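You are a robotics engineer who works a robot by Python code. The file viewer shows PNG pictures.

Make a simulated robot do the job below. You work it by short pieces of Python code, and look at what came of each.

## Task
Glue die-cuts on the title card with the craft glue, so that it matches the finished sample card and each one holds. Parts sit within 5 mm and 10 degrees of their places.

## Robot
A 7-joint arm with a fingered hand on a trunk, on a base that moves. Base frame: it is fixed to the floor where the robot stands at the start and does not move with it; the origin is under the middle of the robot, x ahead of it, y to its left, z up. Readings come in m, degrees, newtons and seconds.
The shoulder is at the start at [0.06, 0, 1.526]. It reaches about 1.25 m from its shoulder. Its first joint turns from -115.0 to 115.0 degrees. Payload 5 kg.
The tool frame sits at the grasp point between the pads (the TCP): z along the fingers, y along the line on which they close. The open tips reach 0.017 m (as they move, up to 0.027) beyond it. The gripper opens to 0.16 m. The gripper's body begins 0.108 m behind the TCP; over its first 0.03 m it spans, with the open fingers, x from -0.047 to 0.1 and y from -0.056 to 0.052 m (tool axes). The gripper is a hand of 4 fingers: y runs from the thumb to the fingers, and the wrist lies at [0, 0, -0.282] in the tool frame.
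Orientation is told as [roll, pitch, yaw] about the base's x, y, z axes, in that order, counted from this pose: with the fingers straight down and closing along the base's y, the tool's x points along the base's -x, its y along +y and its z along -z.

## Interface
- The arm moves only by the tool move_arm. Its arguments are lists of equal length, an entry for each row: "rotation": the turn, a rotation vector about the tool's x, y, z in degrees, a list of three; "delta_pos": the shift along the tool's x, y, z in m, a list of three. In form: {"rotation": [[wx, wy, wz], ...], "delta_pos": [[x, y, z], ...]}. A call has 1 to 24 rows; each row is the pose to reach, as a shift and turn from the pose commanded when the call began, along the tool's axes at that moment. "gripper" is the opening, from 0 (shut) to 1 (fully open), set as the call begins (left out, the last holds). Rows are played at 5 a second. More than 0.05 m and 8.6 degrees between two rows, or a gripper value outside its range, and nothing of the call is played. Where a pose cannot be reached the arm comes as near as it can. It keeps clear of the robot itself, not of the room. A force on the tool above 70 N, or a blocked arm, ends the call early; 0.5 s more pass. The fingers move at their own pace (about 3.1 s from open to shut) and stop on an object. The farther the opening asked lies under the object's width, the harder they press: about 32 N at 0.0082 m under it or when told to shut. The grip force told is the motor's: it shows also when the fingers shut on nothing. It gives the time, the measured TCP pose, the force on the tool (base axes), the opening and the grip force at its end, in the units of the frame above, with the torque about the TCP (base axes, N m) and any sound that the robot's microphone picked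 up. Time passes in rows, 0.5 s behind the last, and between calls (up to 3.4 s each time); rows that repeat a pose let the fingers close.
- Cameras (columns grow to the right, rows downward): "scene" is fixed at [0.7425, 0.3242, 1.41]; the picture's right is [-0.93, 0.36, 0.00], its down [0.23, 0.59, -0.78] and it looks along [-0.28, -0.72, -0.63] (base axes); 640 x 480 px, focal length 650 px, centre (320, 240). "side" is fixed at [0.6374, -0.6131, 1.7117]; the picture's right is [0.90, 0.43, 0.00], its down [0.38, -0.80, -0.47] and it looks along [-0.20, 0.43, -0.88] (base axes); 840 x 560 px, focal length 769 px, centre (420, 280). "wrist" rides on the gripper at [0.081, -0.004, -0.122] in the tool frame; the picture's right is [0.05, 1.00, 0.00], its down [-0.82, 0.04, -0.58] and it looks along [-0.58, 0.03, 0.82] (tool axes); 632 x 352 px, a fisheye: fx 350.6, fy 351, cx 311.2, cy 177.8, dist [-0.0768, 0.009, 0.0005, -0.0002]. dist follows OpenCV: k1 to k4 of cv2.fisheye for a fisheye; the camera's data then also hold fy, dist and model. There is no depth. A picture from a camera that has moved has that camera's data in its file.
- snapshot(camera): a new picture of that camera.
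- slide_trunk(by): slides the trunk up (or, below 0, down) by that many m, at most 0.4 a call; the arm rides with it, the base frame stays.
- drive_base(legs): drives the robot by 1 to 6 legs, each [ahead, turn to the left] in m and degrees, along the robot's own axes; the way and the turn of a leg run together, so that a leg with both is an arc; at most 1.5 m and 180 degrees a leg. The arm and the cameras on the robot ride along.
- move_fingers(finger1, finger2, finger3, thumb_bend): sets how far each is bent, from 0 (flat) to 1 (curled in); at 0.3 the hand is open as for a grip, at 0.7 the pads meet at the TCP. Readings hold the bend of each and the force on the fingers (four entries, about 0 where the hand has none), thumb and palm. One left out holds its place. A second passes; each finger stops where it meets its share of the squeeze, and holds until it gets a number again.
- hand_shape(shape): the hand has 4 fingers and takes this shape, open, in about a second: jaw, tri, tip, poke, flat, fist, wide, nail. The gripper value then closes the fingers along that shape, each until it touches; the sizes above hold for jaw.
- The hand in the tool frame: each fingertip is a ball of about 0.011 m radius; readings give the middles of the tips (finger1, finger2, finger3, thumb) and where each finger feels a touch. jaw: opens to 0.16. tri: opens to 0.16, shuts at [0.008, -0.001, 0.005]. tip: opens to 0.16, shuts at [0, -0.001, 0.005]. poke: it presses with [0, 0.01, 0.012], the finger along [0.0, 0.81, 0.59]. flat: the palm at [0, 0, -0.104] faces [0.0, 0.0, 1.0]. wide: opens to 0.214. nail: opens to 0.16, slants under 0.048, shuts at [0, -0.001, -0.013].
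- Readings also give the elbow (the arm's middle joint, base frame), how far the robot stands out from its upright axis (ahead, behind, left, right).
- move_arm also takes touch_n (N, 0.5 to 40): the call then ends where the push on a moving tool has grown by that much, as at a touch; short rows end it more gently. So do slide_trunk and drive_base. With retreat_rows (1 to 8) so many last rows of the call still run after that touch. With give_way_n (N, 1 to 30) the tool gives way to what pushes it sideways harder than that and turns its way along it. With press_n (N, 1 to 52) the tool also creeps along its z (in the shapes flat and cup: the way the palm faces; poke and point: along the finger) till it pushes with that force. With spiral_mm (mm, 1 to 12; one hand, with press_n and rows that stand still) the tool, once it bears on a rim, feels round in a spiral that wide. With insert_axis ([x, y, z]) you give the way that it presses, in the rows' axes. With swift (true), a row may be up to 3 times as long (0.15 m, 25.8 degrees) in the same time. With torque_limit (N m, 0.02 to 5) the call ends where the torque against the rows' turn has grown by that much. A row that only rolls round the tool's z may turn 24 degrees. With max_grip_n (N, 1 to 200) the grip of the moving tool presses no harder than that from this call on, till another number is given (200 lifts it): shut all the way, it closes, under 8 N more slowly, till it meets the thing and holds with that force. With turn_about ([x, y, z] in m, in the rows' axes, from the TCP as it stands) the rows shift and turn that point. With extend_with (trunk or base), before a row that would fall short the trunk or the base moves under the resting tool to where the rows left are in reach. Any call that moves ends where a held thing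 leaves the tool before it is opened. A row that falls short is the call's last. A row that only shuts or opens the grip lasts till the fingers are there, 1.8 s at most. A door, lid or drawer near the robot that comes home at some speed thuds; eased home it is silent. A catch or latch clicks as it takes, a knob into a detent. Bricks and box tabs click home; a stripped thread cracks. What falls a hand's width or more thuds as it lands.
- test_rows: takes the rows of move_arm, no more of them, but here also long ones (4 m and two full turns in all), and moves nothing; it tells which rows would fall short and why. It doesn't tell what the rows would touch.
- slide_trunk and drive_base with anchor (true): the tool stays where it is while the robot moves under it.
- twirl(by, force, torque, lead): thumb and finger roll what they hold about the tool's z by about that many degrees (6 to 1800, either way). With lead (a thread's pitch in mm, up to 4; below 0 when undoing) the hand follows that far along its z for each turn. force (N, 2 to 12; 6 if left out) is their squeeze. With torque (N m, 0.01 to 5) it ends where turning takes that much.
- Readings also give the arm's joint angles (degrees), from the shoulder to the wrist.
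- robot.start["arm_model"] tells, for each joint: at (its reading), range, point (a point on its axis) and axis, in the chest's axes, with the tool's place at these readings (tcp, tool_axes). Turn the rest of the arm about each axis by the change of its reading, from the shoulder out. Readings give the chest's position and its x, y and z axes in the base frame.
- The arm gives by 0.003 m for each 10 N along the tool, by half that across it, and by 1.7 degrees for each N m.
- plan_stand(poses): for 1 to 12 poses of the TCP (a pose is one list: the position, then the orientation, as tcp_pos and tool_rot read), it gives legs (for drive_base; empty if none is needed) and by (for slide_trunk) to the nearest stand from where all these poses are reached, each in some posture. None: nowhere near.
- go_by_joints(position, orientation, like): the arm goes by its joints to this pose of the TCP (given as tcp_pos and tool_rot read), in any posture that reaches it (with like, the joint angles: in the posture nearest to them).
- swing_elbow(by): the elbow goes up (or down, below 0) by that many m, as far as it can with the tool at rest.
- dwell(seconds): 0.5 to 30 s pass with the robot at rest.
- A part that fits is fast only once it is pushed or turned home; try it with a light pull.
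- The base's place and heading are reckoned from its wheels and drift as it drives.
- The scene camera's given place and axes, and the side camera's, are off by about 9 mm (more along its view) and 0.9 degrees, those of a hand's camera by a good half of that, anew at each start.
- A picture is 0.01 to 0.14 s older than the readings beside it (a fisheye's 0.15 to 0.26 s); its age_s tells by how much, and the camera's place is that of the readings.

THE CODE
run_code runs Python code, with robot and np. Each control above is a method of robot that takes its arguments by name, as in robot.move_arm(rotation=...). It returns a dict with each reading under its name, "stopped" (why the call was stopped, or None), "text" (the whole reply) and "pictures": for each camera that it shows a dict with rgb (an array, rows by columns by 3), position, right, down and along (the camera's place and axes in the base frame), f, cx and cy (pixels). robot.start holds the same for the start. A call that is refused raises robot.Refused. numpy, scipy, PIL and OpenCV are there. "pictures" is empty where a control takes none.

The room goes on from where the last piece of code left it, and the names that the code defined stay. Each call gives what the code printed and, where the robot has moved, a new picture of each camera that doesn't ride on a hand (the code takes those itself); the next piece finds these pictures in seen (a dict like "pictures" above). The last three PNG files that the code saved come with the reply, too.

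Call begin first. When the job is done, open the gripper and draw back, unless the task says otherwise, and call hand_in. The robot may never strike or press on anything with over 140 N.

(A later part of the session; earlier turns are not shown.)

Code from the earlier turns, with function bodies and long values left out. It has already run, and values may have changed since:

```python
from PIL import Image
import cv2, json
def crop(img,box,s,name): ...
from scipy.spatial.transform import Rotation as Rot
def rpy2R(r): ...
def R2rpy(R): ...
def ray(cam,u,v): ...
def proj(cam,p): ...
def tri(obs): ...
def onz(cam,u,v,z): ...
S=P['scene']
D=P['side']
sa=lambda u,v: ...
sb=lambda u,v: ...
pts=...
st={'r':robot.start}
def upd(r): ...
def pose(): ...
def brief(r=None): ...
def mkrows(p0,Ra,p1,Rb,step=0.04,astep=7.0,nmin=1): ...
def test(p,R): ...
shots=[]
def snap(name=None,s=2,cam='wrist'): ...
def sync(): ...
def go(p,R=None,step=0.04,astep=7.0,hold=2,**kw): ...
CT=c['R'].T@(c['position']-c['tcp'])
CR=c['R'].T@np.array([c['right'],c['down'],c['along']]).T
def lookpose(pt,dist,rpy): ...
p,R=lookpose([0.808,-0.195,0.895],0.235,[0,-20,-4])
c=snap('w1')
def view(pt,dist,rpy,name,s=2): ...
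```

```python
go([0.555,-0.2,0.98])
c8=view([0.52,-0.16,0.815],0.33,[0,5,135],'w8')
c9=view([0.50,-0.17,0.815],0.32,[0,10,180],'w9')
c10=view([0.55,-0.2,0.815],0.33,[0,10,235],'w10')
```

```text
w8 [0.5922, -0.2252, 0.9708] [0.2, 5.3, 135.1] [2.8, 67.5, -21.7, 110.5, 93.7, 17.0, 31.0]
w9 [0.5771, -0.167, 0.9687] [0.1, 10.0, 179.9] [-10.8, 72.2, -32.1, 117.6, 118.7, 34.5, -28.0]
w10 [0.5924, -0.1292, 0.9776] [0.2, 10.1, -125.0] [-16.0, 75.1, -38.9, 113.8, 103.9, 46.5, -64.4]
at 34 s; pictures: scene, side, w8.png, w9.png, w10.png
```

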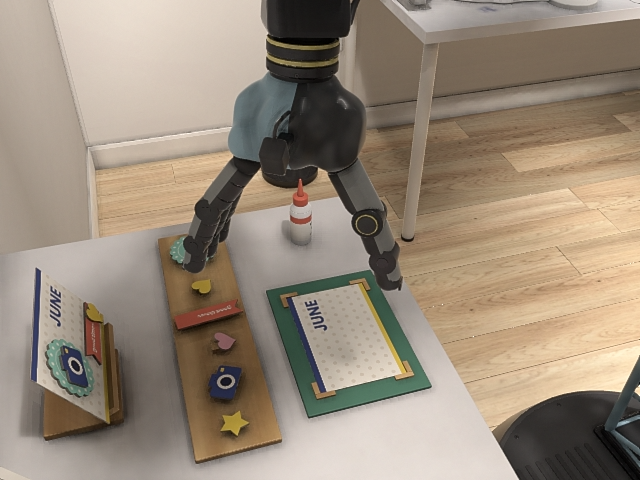

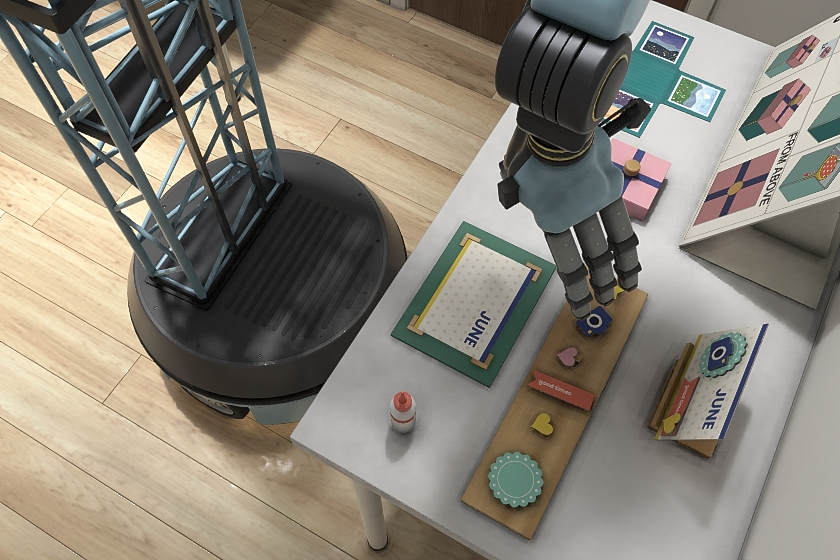

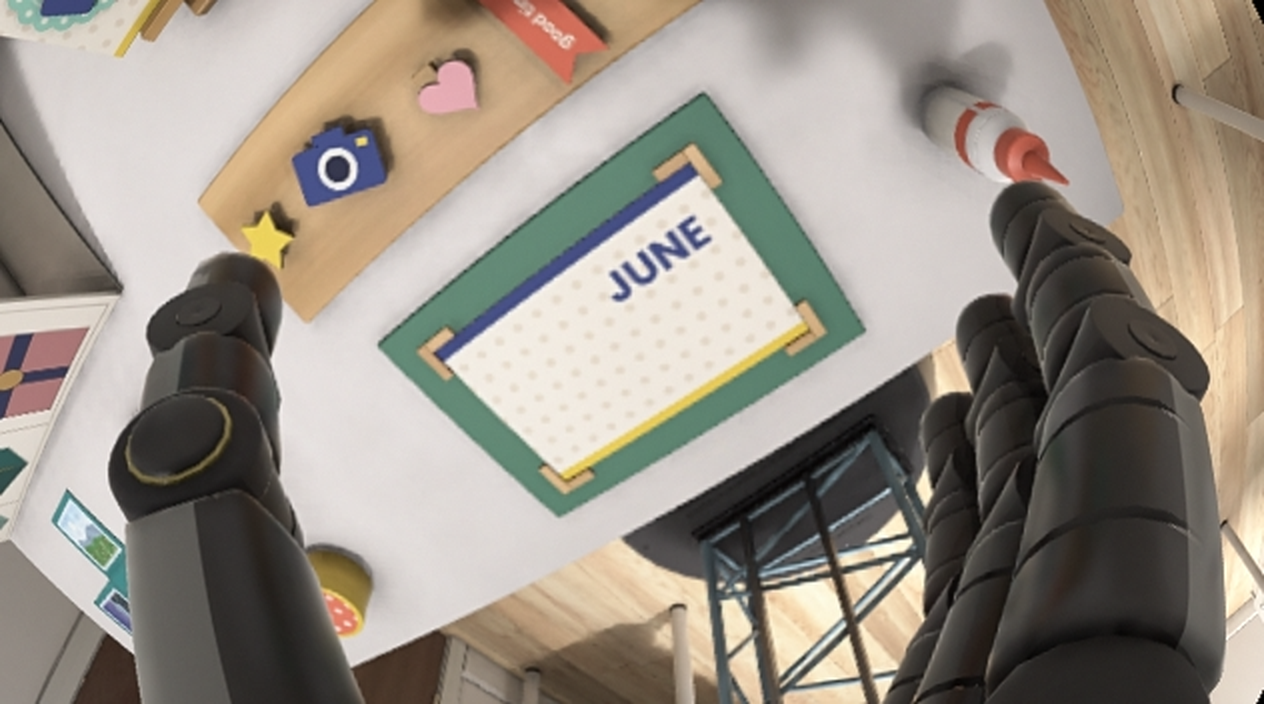

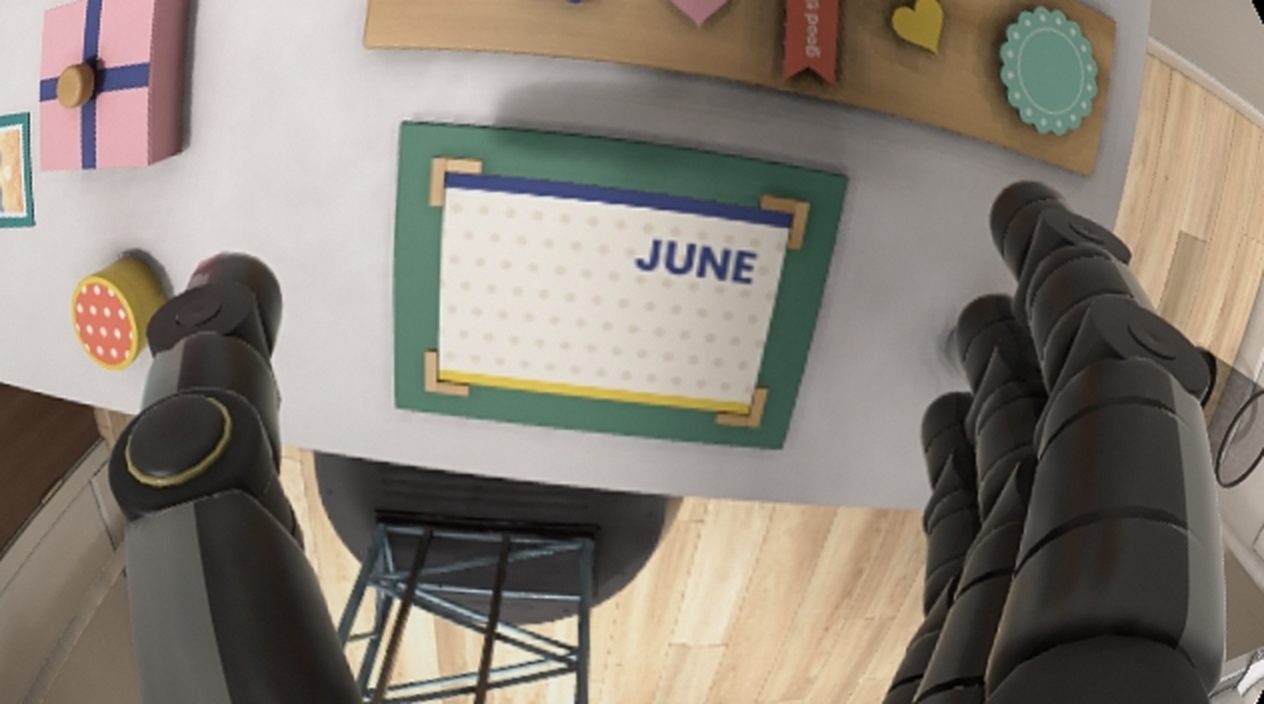

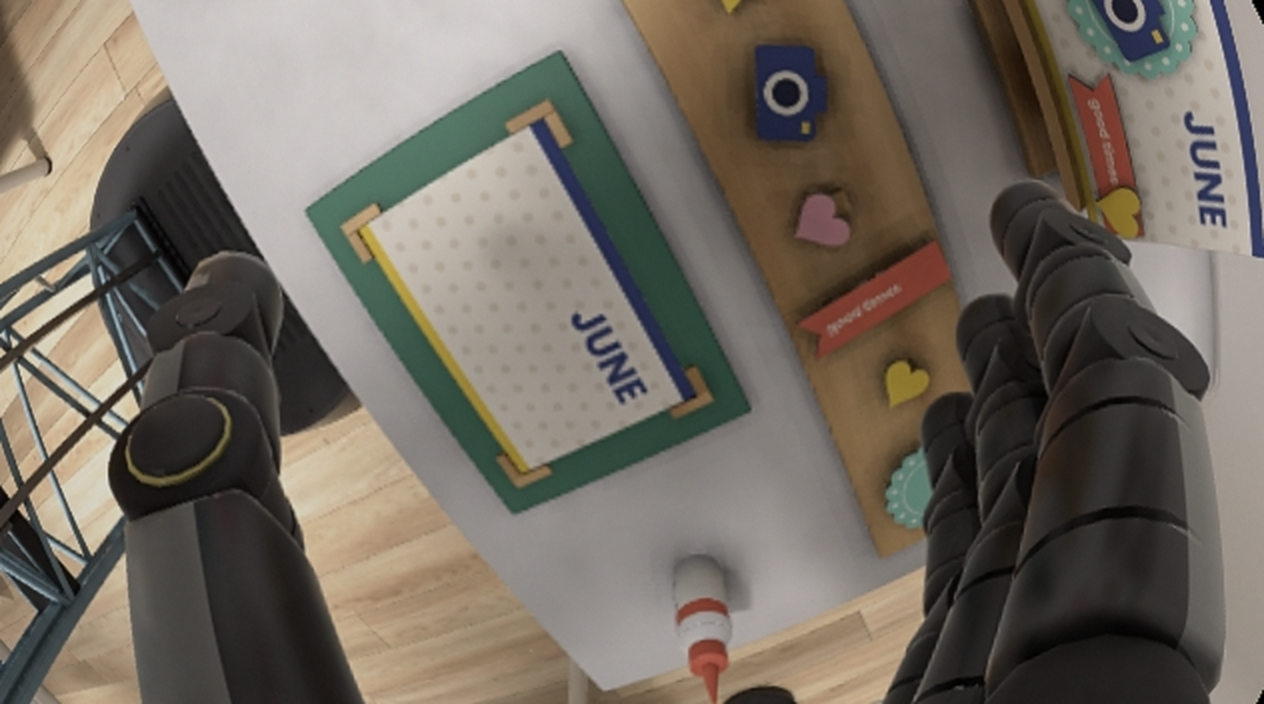

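```python
go([0.52,-0.2,1.02],[0,0,120])
go([0.42,-0.33,1.02],[0,0,10])
p,R=lookpose([0.498,-0.363,0.865],0.215,[0,-25,5]); print(p)
print(test(p+[-0.02,0,0.08],R))
go(p+[-0.02,0,0.08],R)
c11=view([0.498,-0.363,0.865],0.215,[0,-25,5],'w11')
im=Image.fromarray(c11['rgb']).rotate(180).crop((220,60,420,300)).resize((1000,1200),Image.LANCZOS); im.save('a.png')
```

```text
[ 0.4377 -0.37    0.8944]
every row is in reach
fingertips at the last pose, as now bent (base frame): [[0.385, -0.283, 0.956], [0.412, -0.281, 0.969], [0.439, -0.279, 0.982], [0.427, -0.462, 0.971]]
w11 [0.4387, -0.3726, 0.8949] [0.1, -25.1, 5.0] [28.3, 81.6, -26.4, 114.1, 128.6, 53.8, 103.2]
at 45 s; pictures: scene, side, w11.png, a.png
```

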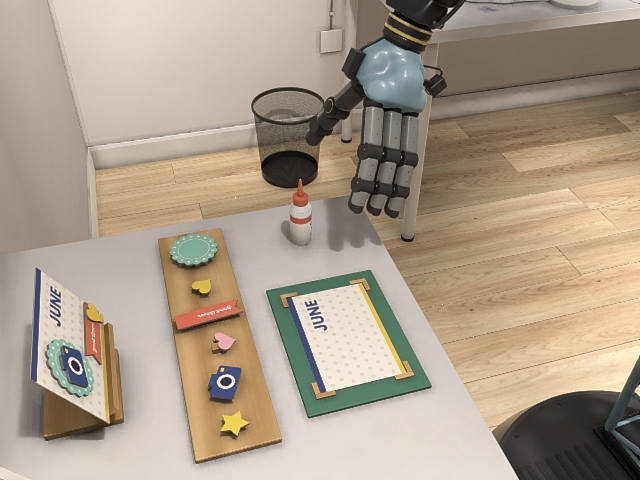

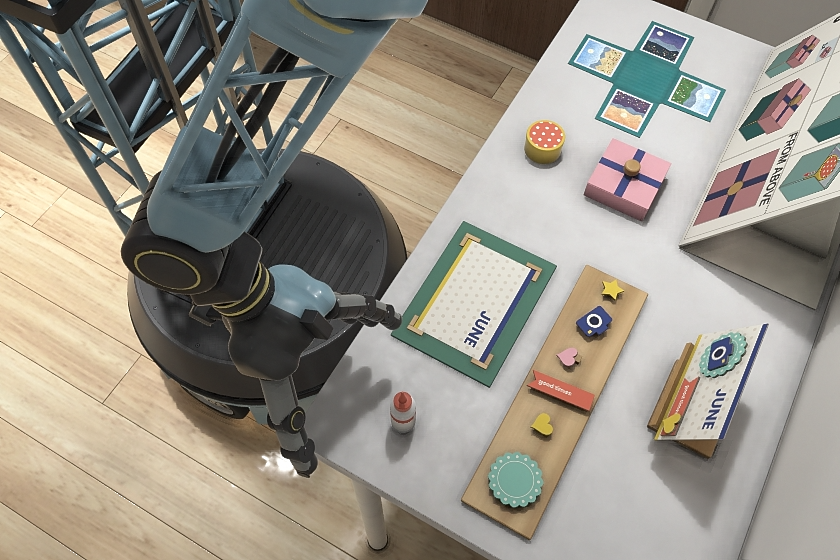

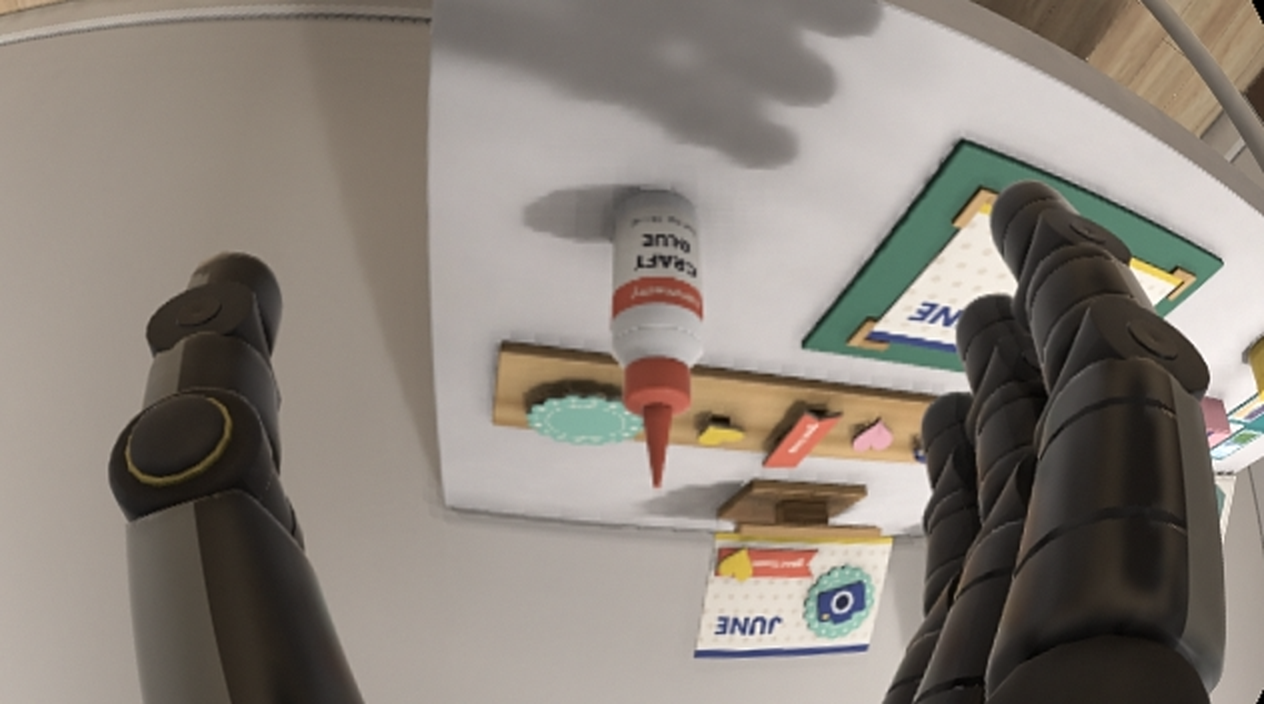

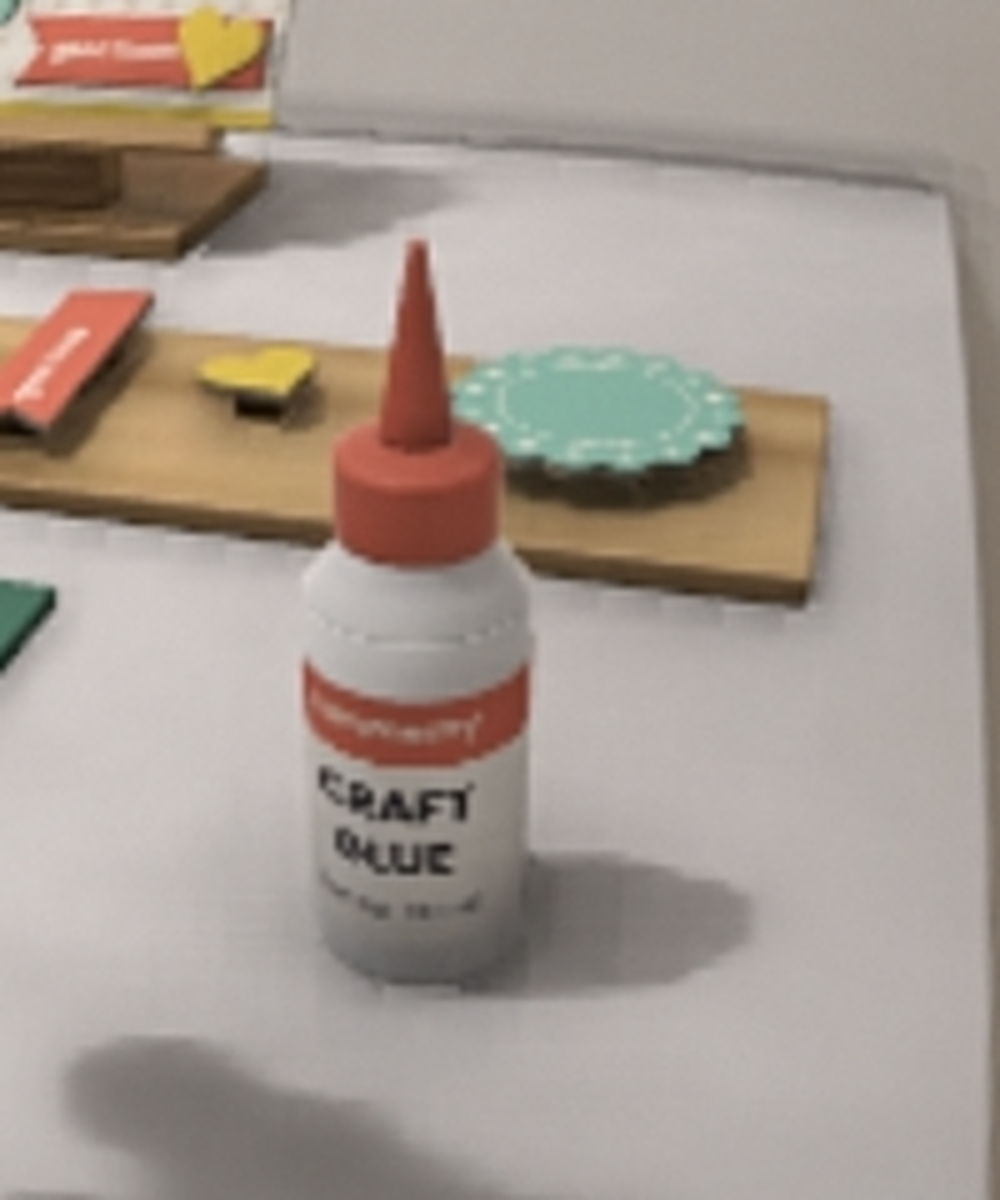

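```python
go([0.42,-0.36,1.02],[0,-10,10])
SH={c['name']:c for c in shots}
clk={
'w0':dict(mat1=(486,241),mat2=(839,285),mat3=(906,46),TR=(531,214),TL=(815,249),BL=(857,75),BR=(550,25),lens=(717,397),nozzle=(238,182),sTR=(497,684),sTL=(724,697),sBL=(731,557),sBR=(510,540),slens=(673,628)),
'w1':dict(sTR=(428,471),sTL=(852,488),sBL=(855,215),sBR=(448,191),slens=(757,348)),
'w2':dict(sTR=(397,389),sTL=(785,531),sBL=(817,309),sBR=(496,159),slens=(731,380),lens=(887,35)),
'w3':dict(sTR=(452,461),sTL=(842,470),sBL=(856,206),sBR=(451,198),slens=(753,344)),
'w4':dict(mat1=(374,141),mat2=(922,178),TR=(437,81),TL=(870,111),lens=(765,384)),
'w5':dict(mat1=(385,486),mat2=(879,508),mat3=(931,151),mat4=(380,112),TR=(437,448),TL=(840,463),BL=(873,198),BR=(437,169),lens=(720,677),nozzle=(25,375)),
'w6':dict(mat1=(380,273),mat2=(653,525),mat3=(884,401),mat4=(646,62),lens=(475,542),nozzle=(209,76)),
'w7':dict(mat1=(544,140),mat2=(516,519),mat3=(777,543),mat4=(888,192),lens=(358,428),sBR=(101,204),sTL=(31,557),slens=(69,464),TR=(589,204),BR=(834,239)),
'w8':dict(mat1=(704,93),mat2=(378,345),mat3=(560,517),mat4=(865,328),lens=(338,169),nozzle=(1068,183)),
'w9':dict(mat1=(847,177),mat2=(401,123),mat3=(395,407),mat4=(782,449),TL=(446,172),TR=(793,213)),
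'w10':dict(mat1=(751,410),mat2=(560,51),mat3=(306,210),mat4=(516,514),lens=(786,93)),
'w11':dict(mat1=(803,345),mat4=(963,140),mat3=(1222,263),nozzle=(658,488),sTR=(694,657),sTL=(868,652),slens=(842,601)),
}
from scipy.optimize import least_squares
names=sorted({k for v in clk.values() for k in v})
def camof(c,x6,e6=None):
    # correct the given camera by a mount offset (in its own axes)
    M=np.array([c['right'],c['down'],c['along']]).T
    U,_,Vt=np.linalg.svd(M); M=U@Vt
    pos=np.array(c['position'])+M@x6[:3]; M=M@Rot.from_rotvec(x6[3:]).as_matrix()
    if e6 is not None:
        pos=pos+e6[:3]; M=Rot.from_rotvec(e6[3:]).as_matrix()@M
    d=dict(c); d['position']=pos; d['right'],d['down'],d['along']=M.T; return d
X0={k:tri([(SH[s],v[k][0]/2,v[k][1]/2) for s,v in clk.items() if k in v])[0] for k in names}
sl=list(clk)
def res(x):
    out=[];X=x[6:6+3*len(names)].reshape(-1,3);E=x[6+3*len(names):].reshape(-1,6)
    for i,s in enumerate(sl):
        c=camof(SH[s],x[:6],E[i])
        for k,uv in clk[s].items(): out+=list((proj(c,X[names.index(k)])-np.array(uv)/2)/0.5)
        out+=list(E[i][:3]/0.0004)+list(E[i][3:]/0.0015)
    out+=list(x[:3]/0.005)+list(x[3:6]/0.01)
    return np.array(out)
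x0=np.r_[np.zeros(6),np.array([X0[k] for k in names]).ravel(),np.zeros(6*len(sl))]
f=least_squares(res,x0,loss='soft_l1')
print(f.cost,len(f.fun),f.x[:3],np.degrees(f.x[3:6]))
cov=np.linalg.inv(f.jac.T@f.jac); print(np.sqrt(np.diag(cov))[:12])
X=dict(zip(names,f.x[6:6+3*len(names)].reshape(-1,3)))
for k in names: print(k,X[k],X0[k])
print(f.x[6+3*len(names):].reshape(-1,6)*1000)
WX=f.x[:6].copy()
for a,b in [('TR','TL'),('BR','BL'),('TR','BR'),('TL','BL'),('sTR','sTL'),('sBR','sBL'),('sTR','sBR'),('sTL','sBL'),('mat1','mat2'),('mat1','mat4')]: print(a,b,np.linalg.norm(X[a]-X[b]))
```

```text
37.53653024411794 248 [0.0003 0.0002 0.0043] [-0.2679 -0.0767 -0.1887]
[0.0006 0.0006 0.0007 0.0016 0.0019 0.0019 0.0007 0.002  0.005  0.0004 0.0005 0.0012]
BL [ 0.4776 -0.086   0.8114] [ 0.4759 -0.0811  0.8015]
BR [ 0.4667 -0.2355  0.8076] [ 0.4638 -0.2366  0.8064]
TL [ 0.5785 -0.0909  0.8067] [ 0.5784 -0.0892  0.8044]
TR [ 0.5677 -0.2431  0.8076] [ 0.5669 -0.2447  0.8056]
lens [ 0.6736 -0.1341  0.8186] [ 0.6743 -0.1337  0.8172]
mat1 [ 0.5863 -0.2678  0.8033] [ 0.5863 -0.2696  0.8008]
mat2 [ 0.6013 -0.0698  0.8041] [ 0.6023 -0.0673  0.8004]
mat3 [ 0.4589 -0.0587  0.8036] [ 0.4573 -0.0559  0.8005]
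mat4 [ 0.4442 -0.2576  0.8028] [ 0.4421 -0.259   0.8005]
nozzle [ 0.5085 -0.3526  0.9048] [ 0.5067 -0.3554  0.9054]
sBL [ 0.7941 -0.109   0.8432] [ 0.7919 -0.1083  0.8431]
sBR [ 0.7841 -0.2592  0.8427] [ 0.7834 -0.2606  0.8414]
sTL [ 0.8441 -0.1128  0.9301] [ 0.8453 -0.1119  0.9294]
sTR [ 0.834  -0.2631  0.9294] [ 0.8345 -0.2647  0.9282]
slens [ 0.8137 -0.1493  0.8904] [ 0.8151 -0.1487  0.8889]
[[ 0.1827  0.0804 -0.2602  0.7669  0.3074  0.5897]
 [ 0.1341  0.1869 -0.1531  0.2102  0.2012  0.5531]
 [-0.3025 -0.5848  0.0577 -1.0493  0.6867 -0.3301]
 [ 0.0631  0.2656  0.0937  0.1022 -0.3819  0.9854]
 [-0.0159 -0.4104 -0.1284 -1.5236  0.0969 -0.6098]
 [ 0.0702  0.8907 -0.487   1.2657  0.0257  0.3548]
 [-0.0352 -0.3016  0.3527  0.1042 -0.4213  0.5101]
 [ 0.0638 -0.3222 -0.0835 -1.9554 -1.2402 -0.5653]
 [ 0.0032  0.0008  0.0876  0.1636  0.5632 -1.5457]
 [-0.3023  0.309  -0.0338  1.713   0.6632 -0.114 ]
 [ 0.0527 -0.0292  0.2024 -0.1166  0.0152 -0.3104]
 [-0.0098  0.0585  0.2789  0.2816 -1.0677  1.4212]]
TR TL 0.1525725171533456
BR BL 0.15001927596215556
TR BR 0.10128355384743776
TL BL 0.10110601007250898
sTR sTL 0.15064321740549894
sBR sBL 0.15051986054439093
sTR sBR 0.10009498173518741
sTL sBL 0.10035009356935938
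mat1 mat2 0.19859017727285344
mat1 mat4 0.1425356927967088
at 46 s; pictures: scene, side
```

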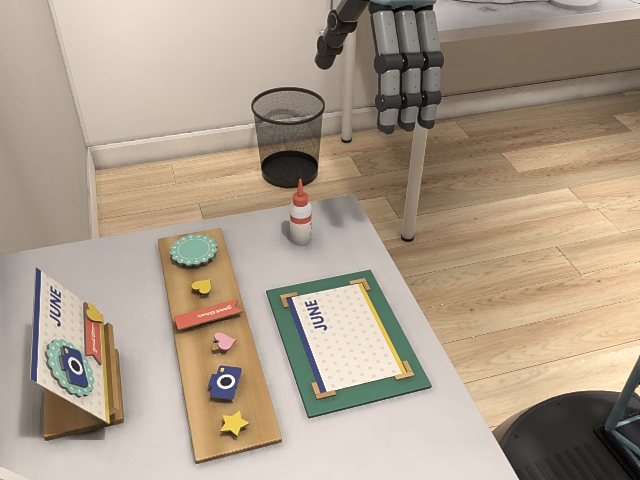

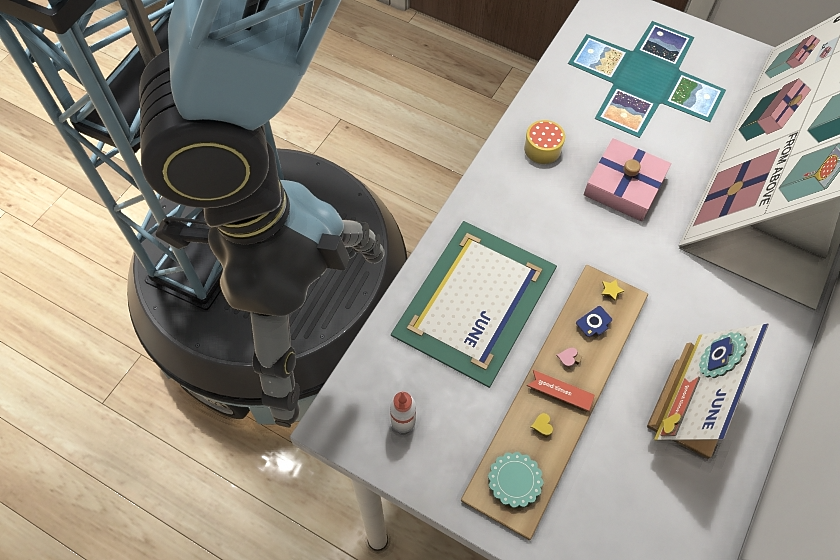

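```python
mp={'card_TR':'TR','card_TL':'TL','card_BL':'BL','card_BR':'BR','mat1':'mat1','mat2':'mat2','mat3':'mat3','mat4':'mat4','cam':'lens','nozzle':'nozzle','sTR':'sTR','sTL':'sTL','sBL':'sBL'}
FX={}
for j,(nm,fn,cam) in enumerate([('scene',sa,S),('side',sb,D)]):
    def rs(x):
        c=camof(cam,x); o=[]
        for k,kk in mp.items(): o+=list((proj(c,X[kk])-np.array(fn(*pts[k][j])[1:]))/(1.5 if k.startswith('card') else 0.5))
        return np.r_[o,x[:3]/0.01,x[3:]/0.016]
    g=least_squares(rs,np.zeros(6),loss='soft_l1'); FX[nm]=g.x; print(nm,g.x,g.cost)
FX['wrist']=WX
def cal(c,nm='wrist'): return camof(c,FX[nm])
EE=dict(zip(sl,f.x[6+3*len(names):].reshape(-1,6)))
def calw(s): return camof(SH[s],WX,EE.get(s))
def ortho(c,O,ex,ey,xr,yr,ppm=6):
    # picture: right=ex, up=ey ; ranges in mm
    xs=xr[0]+(np.arange(int((xr[1]-xr[0])*ppm))+.5)/ppm; ys=yr[1]-(np.arange(int((yr[1]-yr[0])*ppm))+.5)/ppm
    G=np.asarray(O)+xs[None,:,None]*1e-3*np.asarray(ex)+ys[:,None,None]*1e-3*np.asarray(ey)
    uv=proj(c,G).astype(np.float32)-0.5
    return cv2.remap(c['rgb'],uv[...,0],uv[...,1],cv2.INTER_CUBIC)
def frame(TL,TR,BL,BR):
    O=(TL+TR+BL+BR)/4; ex=(TR+BR-TL-BL); ex/=np.linalg.norm(ex); ey=(TL+TR-BL-BR); ey-=ex*(ex@ey); ey/=np.linalg.norm(ey); return O,ex,ey,np.cross(ex,ey)
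sO,sx,sy,sn=frame(X['sTL'],X['sTR'],X['sBL'],X['sBR']); print(sO,sx,sy,sn, 'lens',(X['slens']-sO)@np.array([sx,sy,sn]).T)
def grid(im,xr,yr,ppm,st_=10):
    im=im.copy()
    for x in range(int(np.ceil(xr[0]/st_))*st_,int(xr[1])+1,st_):
        u=int((x-xr[0])*ppm); cv2.line(im,(u,0),(u,8),(255,0,0),1); cv2.putText(im,str(x),(u-10,20),0,0.35,(255,0,0),1)
    for y in range(int(np.ceil(yr[0]/st_))*st_,int(yr[1])+1,st_):
        v=int((yr[1]-y)*ppm); cv2.line(im,(0,v),(8,v),(255,0,0),1); cv2.putText(im,str(y),(10,v+4),0,0.35,(255,0,0),1)
    return im
xr=(-85,85);yr=(-60,60)
ims=[grid(ortho(calw(s),sO+sn*0.003,sx,sy,xr,yr,4),xr,yr,4) for s in ['w1','w2','w3','w7']]
Image.fromarray(np.vstack([np.hstack(ims[:2]),np.hstack(ims[2:])])).save('a.png')
Image.fromarray(grid(ortho(calw('w3'),sO+sn*0.003,sx,sy,xr,yr,8),xr,yr,8)).save('b.png')
for k,(a,b) in pts.items(): print(k,*tri([(cal(S,'scene'),)+sa(*a)[1:],(cal(D,'side'),)+sb(*b)[1:]]))
```

```text
scene [ 0.0038  0.0024  0.0208 -0.0225 -0.006  -0.0057] 16.574843864212475
side [ 0.006  -0.0015  0.006  -0.0056  0.0084 -0.0052] 6.877685606703483
[ 0.8141 -0.186   0.8863] [-0.0666 -0.9978 -0.0039] [ 0.4987 -0.0367  0.866 ] [-0.8642  0.0557  0.5   ] lens [-0.0366  0.002   0.0044]
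card_TR [ 0.5679 -0.2427  0.8082] [0.0008, 0.0008]
card_TL [ 0.5786 -0.0916  0.8081] [0.0003, 0.0003]
card_BL [ 0.4777 -0.0844  0.8061] [0.0, 0.0]
card_BR [ 0.4667 -0.2356  0.8064] [0.0012, 0.0012]
mat1 [ 0.5861 -0.2677  0.8041] [0.0002, 0.0002]
mat2 [ 0.6005 -0.0702  0.8044] [0.0001, 0.0001]
mat3 [ 0.459  -0.0594  0.8033] [0.0001, 0.0001]
mat4 [ 0.4445 -0.257   0.8029] [0.0003, 0.0003]
doily [ 0.6581 -0.3635  0.8188] [0.0003, 0.0003]
yheart [ 0.6631 -0.2898  0.8178] [0.0001, 0.0001]
cam [ 0.6728 -0.1348  0.82  ] [0.0002, 0.0002]
star [ 0.6786 -0.0806  0.8187] [0.0009, 0.0009]
nozzle [ 0.5082 -0.3525  0.9035] [0.0003, 0.0003]
sTR [ 0.8336 -0.2631  0.9298] [0.0, 0.0]
sTL [ 0.8451 -0.1124  0.9299] [0.0005, 0.0005]
sBL [ 0.7951 -0.1081  0.8415] [0.0001, 0.0001]
board1 [ 0.6982 -0.4158  0.8081] [0.0001, 0.0001]
board2 [ 0.7244 -0.0599  0.8062] [0.0004, 0.0004]
board3 [ 0.6365 -0.0533  0.8063] [0.0002, 0.0002]
board4 [ 0.6103 -0.4098  0.8057] [0.0005, 0.0005]
at 46 s; pictures: a.png, b.png
```

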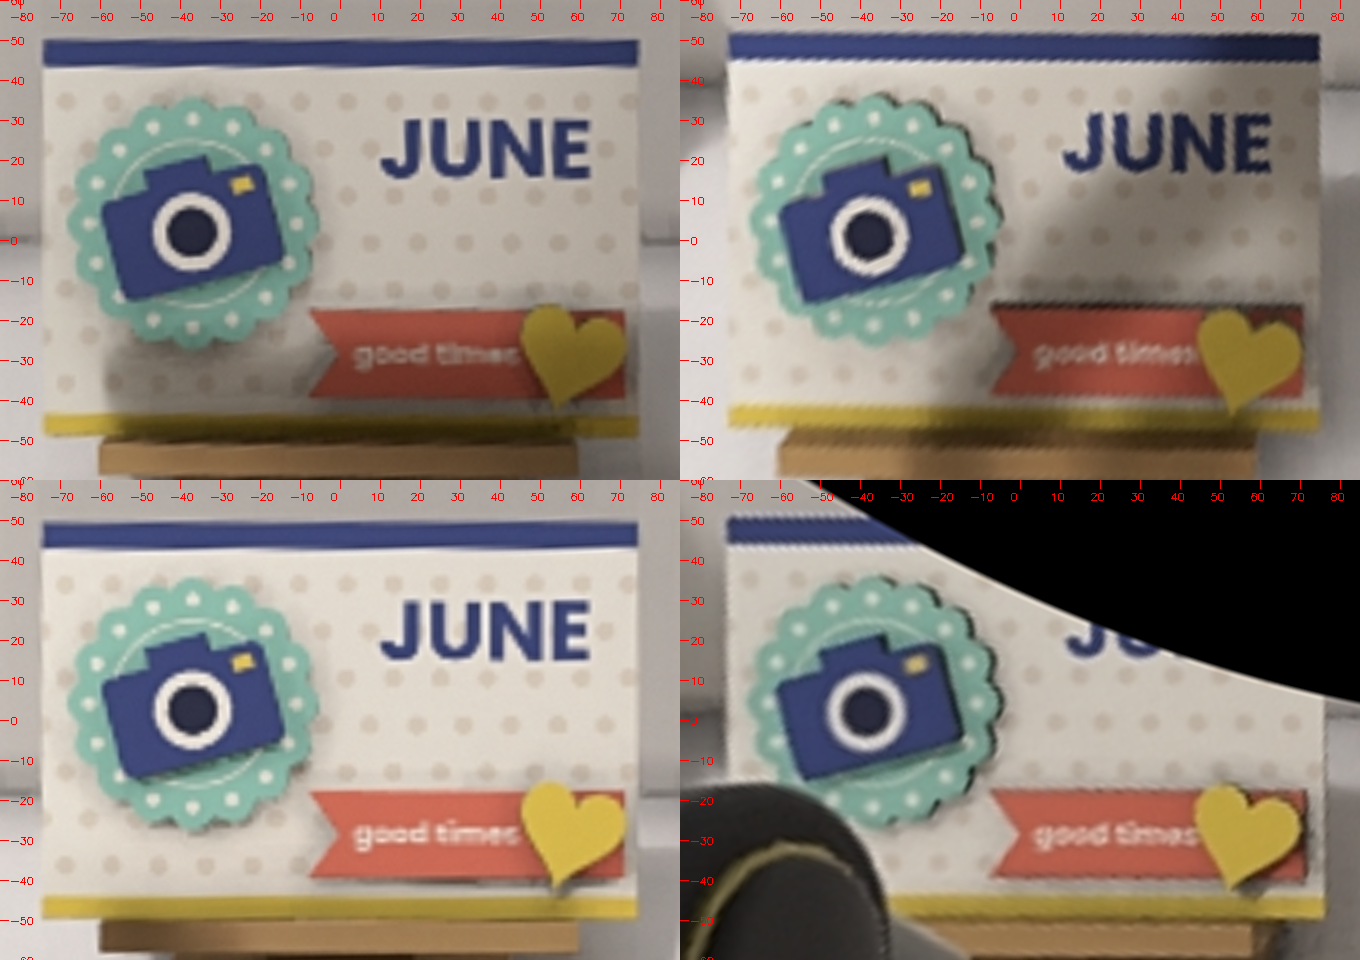

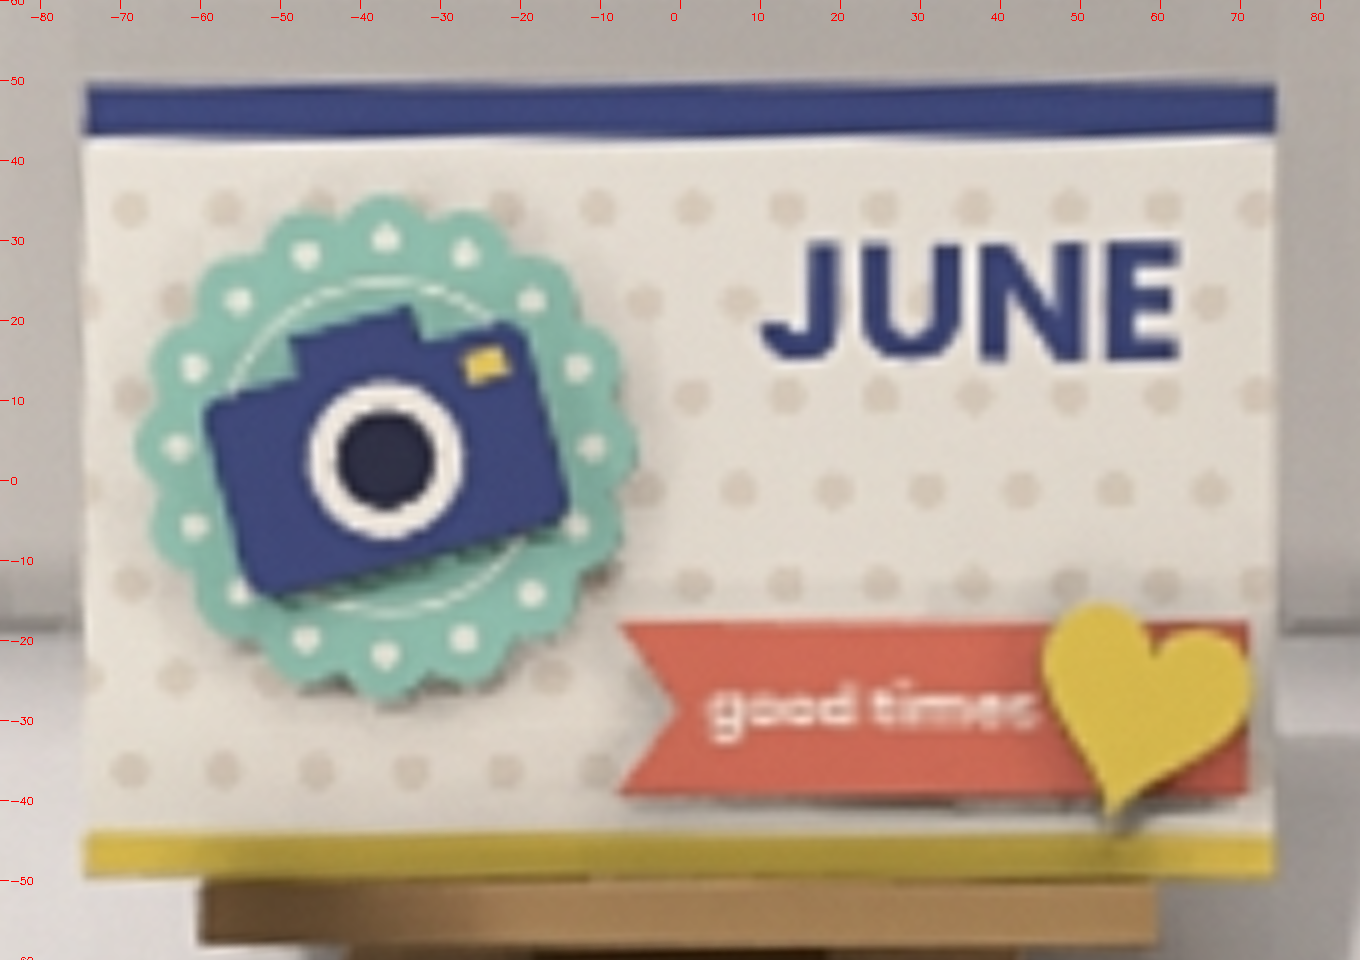

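```python
go([0.50,-0.2,1.02],[0,0,20])
def grip(g,n=3,**kw):
    r=upd(robot.move_arm(rotation=[[0,0,0]]*n,delta_pos=[[0,0,0]]*n,gripper=float(g),**kw)); return r
r=upd(robot.hand_shape(shape='nail')); print(r['text'])
ims=[]
for g in [0.5,0.42,0.3,0.2,0.14,0.0]:
    r=grip(g,8,max_grip_n=5); print(g,r['t'],r['opening'],r['finger_force'],r['bend'],r['fingertips'])
    c=snap(); ims.append(cv2.resize(c['rgb'][60:300,150:490],None,fx=1.5,fy=1.5,interpolation=cv2.INTER_CUBIC))
Image.fromarray(np.vstack([np.hstack(ims[:3]),np.hstack(ims[3:])])).save('a.png')
```

```text
t: 49.1
tcp_pos: [0.4998, -0.2025, 1.0211]
tool_rot: [-0.1, -0.2, 20.1]
wrist_force: [0.1, 0.0, 0.5]
torque: [-0.01, -0.05, -0.03]
opening: 0.1601
finger_force: 0.1
shape: nail
bend: [0.03, 0.3, 0.03, 0.26]
finger forces: [0.1, 0.1, 0.0, 0.1, 0.0, 0.0]
fingertips: [[0.0308, 0.1221, -0.0116], [0.0003, 0.09, 0.0066], [-0.0303, 0.1209, -0.0124], [0.0002, -0.0928, 0.0046]]
joint angles: [2.3, 60.8, -24.0, 123.5, 95.5, 20.9, 139.5]
elbow: [0.5101, -0.0352, 1.7334]
trunk travel left (down, up): [-0.881, 0.109]
robot x, y, heading: [0.0015, 0.0033, -0.1]
stands out: [0.602, 0.31, 0.35, 0.35]
chest position: [0.0008, -0.0003, 1.5264]
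chest axes: [[1.0, 0.0, -0.0001], [0.0, 1.0, 0.0], [0.0001, 0.0, 1.0]]
0.5 52.7 0.0802 0.0 [0.02, 0.5, 0.02, 0.5] [[0.0297, 0.1242, -0.0156], [0.0005, 0.0492, 0.0063], [-0.0293, 0.1252, -0.0145], [0.0003, -0.0537, 0.0045]]
0.42 54.9 0.0669 0.1 [0.01, 0.54, 0.01, 0.5] [[0.0298, 0.1249, -0.0139], [0.0009, 0.0444, 0.0029], [-0.0295, 0.1239, -0.014], [-0.0009, -0.0459, 0.0009]]
0.3 57.5 0.0486 0.1 [0.02, 0.62, 0.02, 0.45] [[0.0306, 0.1231, -0.0132], [0.0001, 0.0344, -0.0122], [-0.0296, 0.124, -0.0128], [0.0001, -0.0372, -0.0144]]
0.2 60.0 0.0313 0.1 [0.06, 0.67, 0.01, 0.52] [[0.0298, 0.118, -0.0096], [-0.0002, 0.0258, -0.0122], [-0.03, 0.1249, -0.0148], [0.0002, -0.029, -0.0143]]
0.14 62.9 0.0225 0.1 [0.02, 0.7, 0.06, 0.55] [[0.0298, 0.1243, -0.0149], [-0.0004, 0.0209, -0.0111], [-0.03, 0.1189, -0.0092], [0.0002, -0.0234, -0.0132]]
0.0 65.5 0.0 4.9 [0.22, 0.76, 0.14, 0.86] [[0.0295, 0.1006, 0.0009], [-0.0004, 0.0069, -0.011], [-0.0303, 0.1095, -0.0026], [0.0005, -0.0122, -0.0135]]
at 66 s; pictures: scene, side, a.png
```

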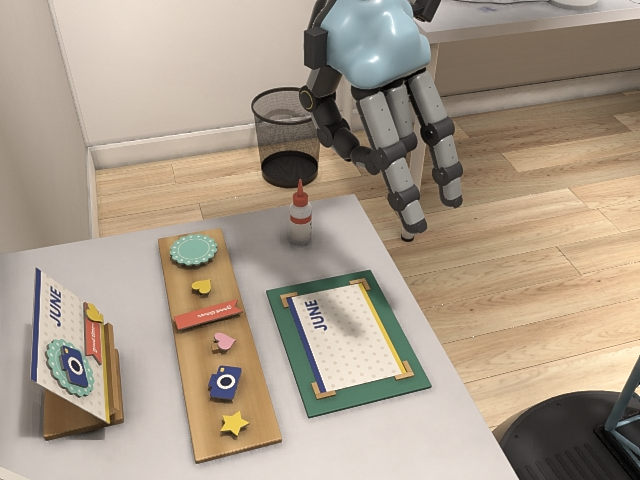

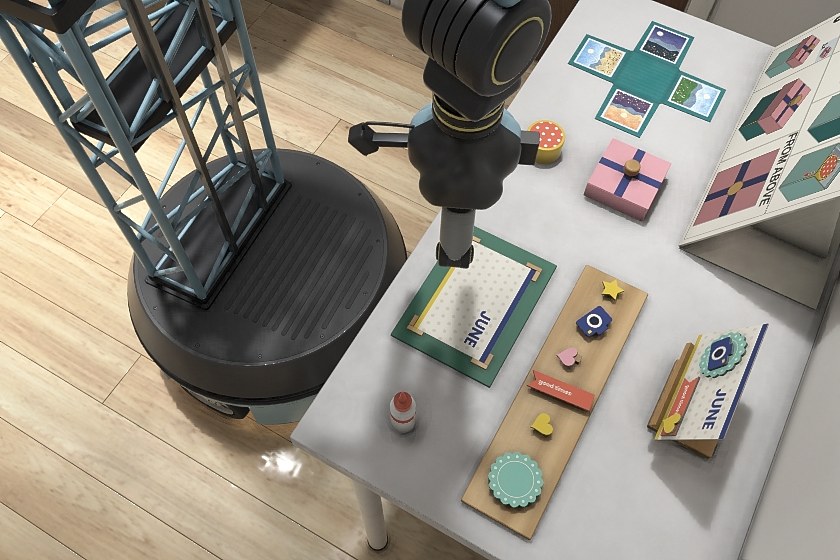

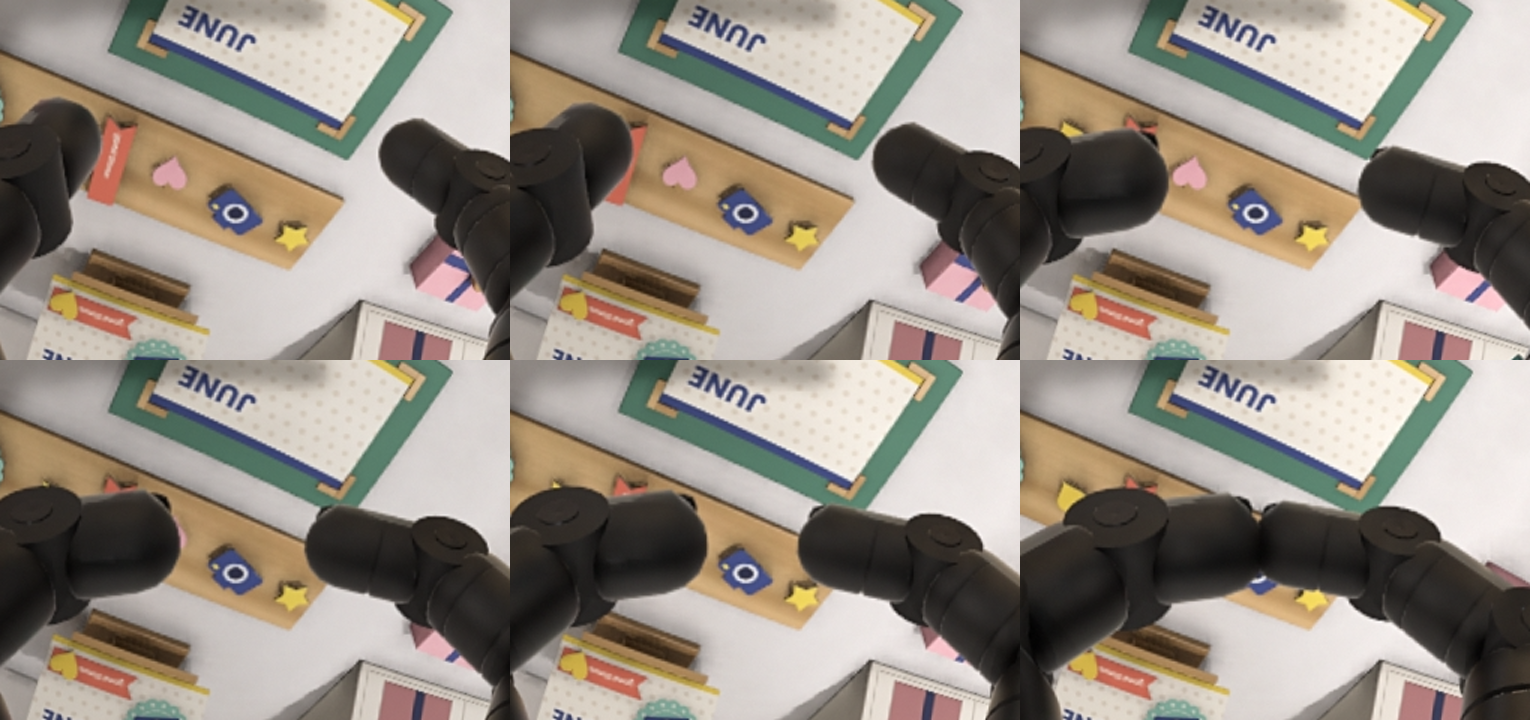

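```python
Sc=cal(S,'scene')
Rv=np.array([Sc['along'],Sc['right'],Sc['down']]).T; print(np.linalg.det(Rv),R2rpy(Rv))
pv=Sc['position']+0.30*Sc['along']+0.02*Sc['down']; print(pv)
grip(0.2,3)
go([0.55,-0.05,1.15],[0,0,50])
print(test(pv,Rv))
go(pv,Rv); brief()
def sview(box=(120,130,620,380),s=1.5):
    c=snap(cam='scene'); im=Image.fromarray(c['rgb']).crop(box); return np.array(im.resize((int(im.width*s),int(im.height*s)),Image.LANCZOS))
ims=[]
for g in [0.42,0.38,0.28,0.14]:
    r=grip(g,8,max_grip_n=5); print(g,r['t'],r['opening'],r['finger_force'],r['bend'],r['fingertips'])
    ims.append(sview())
Image.fromarray(np.vstack([np.hstack(ims[:2]),np.hstack(ims[2:])])).save('a.png')
```

```text
1.0 [  0.0409 -40.3815  69.1272]
[0.6568 0.1106 1.1854]
every row is in reach
fingertips at the last pose, as now bent (base frame): [[0.53, 0.125, 1.177], [0.631, 0.113, 1.193], [0.549, 0.168, 1.215], [0.682, 0.091, 1.196]]
{'t': 71.1, 'stopped': None, 'tcp_pos': [0.6557, 0.1102, 1.186], 'tool_rot': [-0.3, -40.1, 69.4], 'wrist_force': [0.2, -0.4, 0.4], 'opening': 0.0313, 'finger_force': 0.2, 'joint angles': [0.6, 46.4, -6.9, 120.8, 90.7, 43.2, 110.3]} []
0.42 73.9 0.0667 0.0 [0.01, 0.54, 0.02, 0.5] [[0.0301, 0.1252, -0.015], [0.0004, 0.0435, 0.0018], [-0.0304, 0.1227, -0.0128], [-0.0002, -0.0463, 0.0007]]
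0.38 76.1 0.0605 0.0 [0.02, 0.57, 0.02, 0.42] [[0.0295, 0.1235, -0.0149], [0.0005, 0.0405, -0.0015], [-0.03, 0.1235, -0.014], [0.0001, -0.0426, -0.0051]]
0.28 78.7 0.0466 0.1 [0.02, 0.63, 0.02, 0.47] [[0.0295, 0.1235, -0.0149], [-0.0002, 0.0331, -0.0118], [-0.0298, 0.1251, -0.0145], [-0.0004, -0.0345, -0.0136]]
0.14 81.3 0.0226 0.0 [0.02, 0.7, 0.02, 0.55] [[0.0298, 0.1246, -0.0145], [-0.0004, 0.0223, -0.0124], [-0.0298, 0.1251, -0.0145], [0.0002, -0.0243, -0.0143]]
at 81 s; pictures: scene, side, a.png
```

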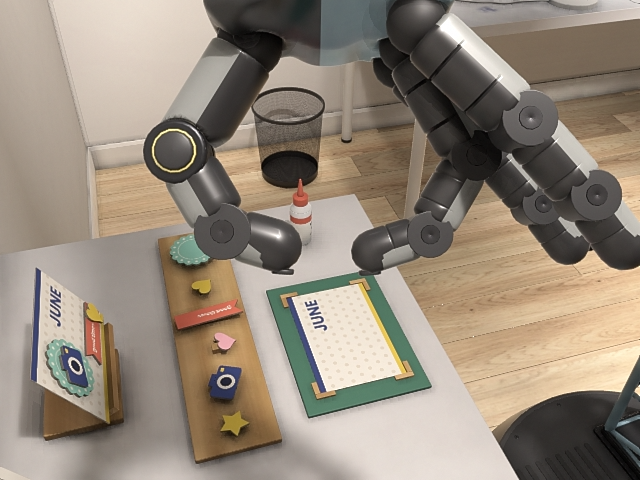

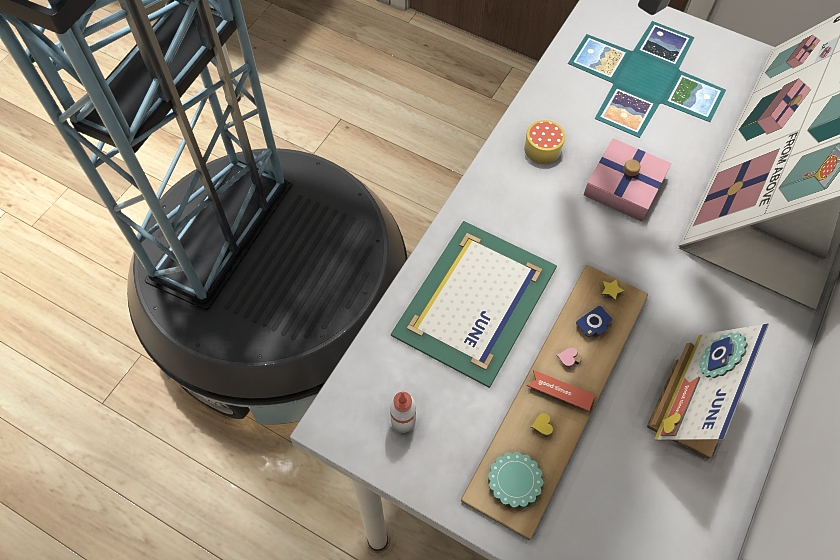

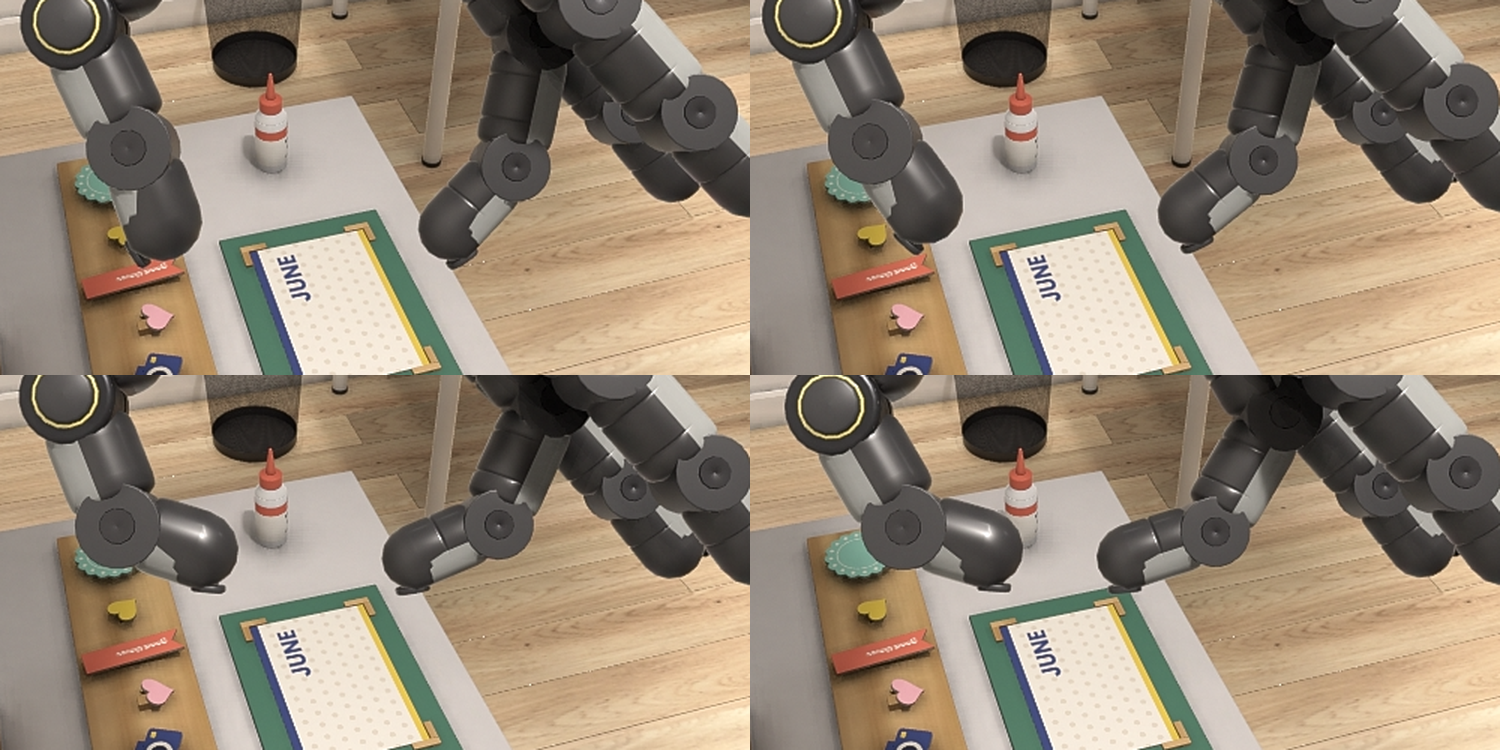

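```python
go(Sc['position']+0.22*Sc['along']+0.0*Sc['down'],Rv)
ims=[]
for g in [0.40,0.36,0.33,0.30,0.20,0.10]:
    r=grip(g,8,max_grip_n=5); print(g,r['t'],r['opening'],r['fingertips'][1],r['fingertips'][3])
    c=cal(snap(cam='scene'),'scene'); p,R=pose()
    ims.append(grid(ortho(c,p,R[:,1],-R[:,2],(-60,60),(-20,30),6),(-60,60),(-20,30),6))
Image.fromarray(np.vstack([np.hstack(ims[:2]),np.hstack(ims[2:4]),np.hstack(ims[4:])])).save('a.png')
```

```text
0.4 85.3 0.0636 [0.001, 0.0427, 0.0013] [0.0004, -0.0434, -0.0026]
0.36 88.0 0.0575 [0.0004, 0.039, -0.0052] [-0.0002, -0.0419, -0.0061]
0.33 90.2 0.0528 [0.0002, 0.0365, -0.008] [-0.0002, -0.0387, -0.0099]
0.3 92.4 0.0483 [-0.0007, 0.0352, -0.0125] [-0.0003, -0.0358, -0.0138]
0.2 95.5 0.0323 [0.0002, 0.0274, -0.0121] [0.0004, -0.0293, -0.0136]
0.1 98.1 0.0163 [0.0001, 0.0182, -0.0122] [0.0001, -0.0207, -0.0144]
at 98 s; pictures: scene, side, a.png
```

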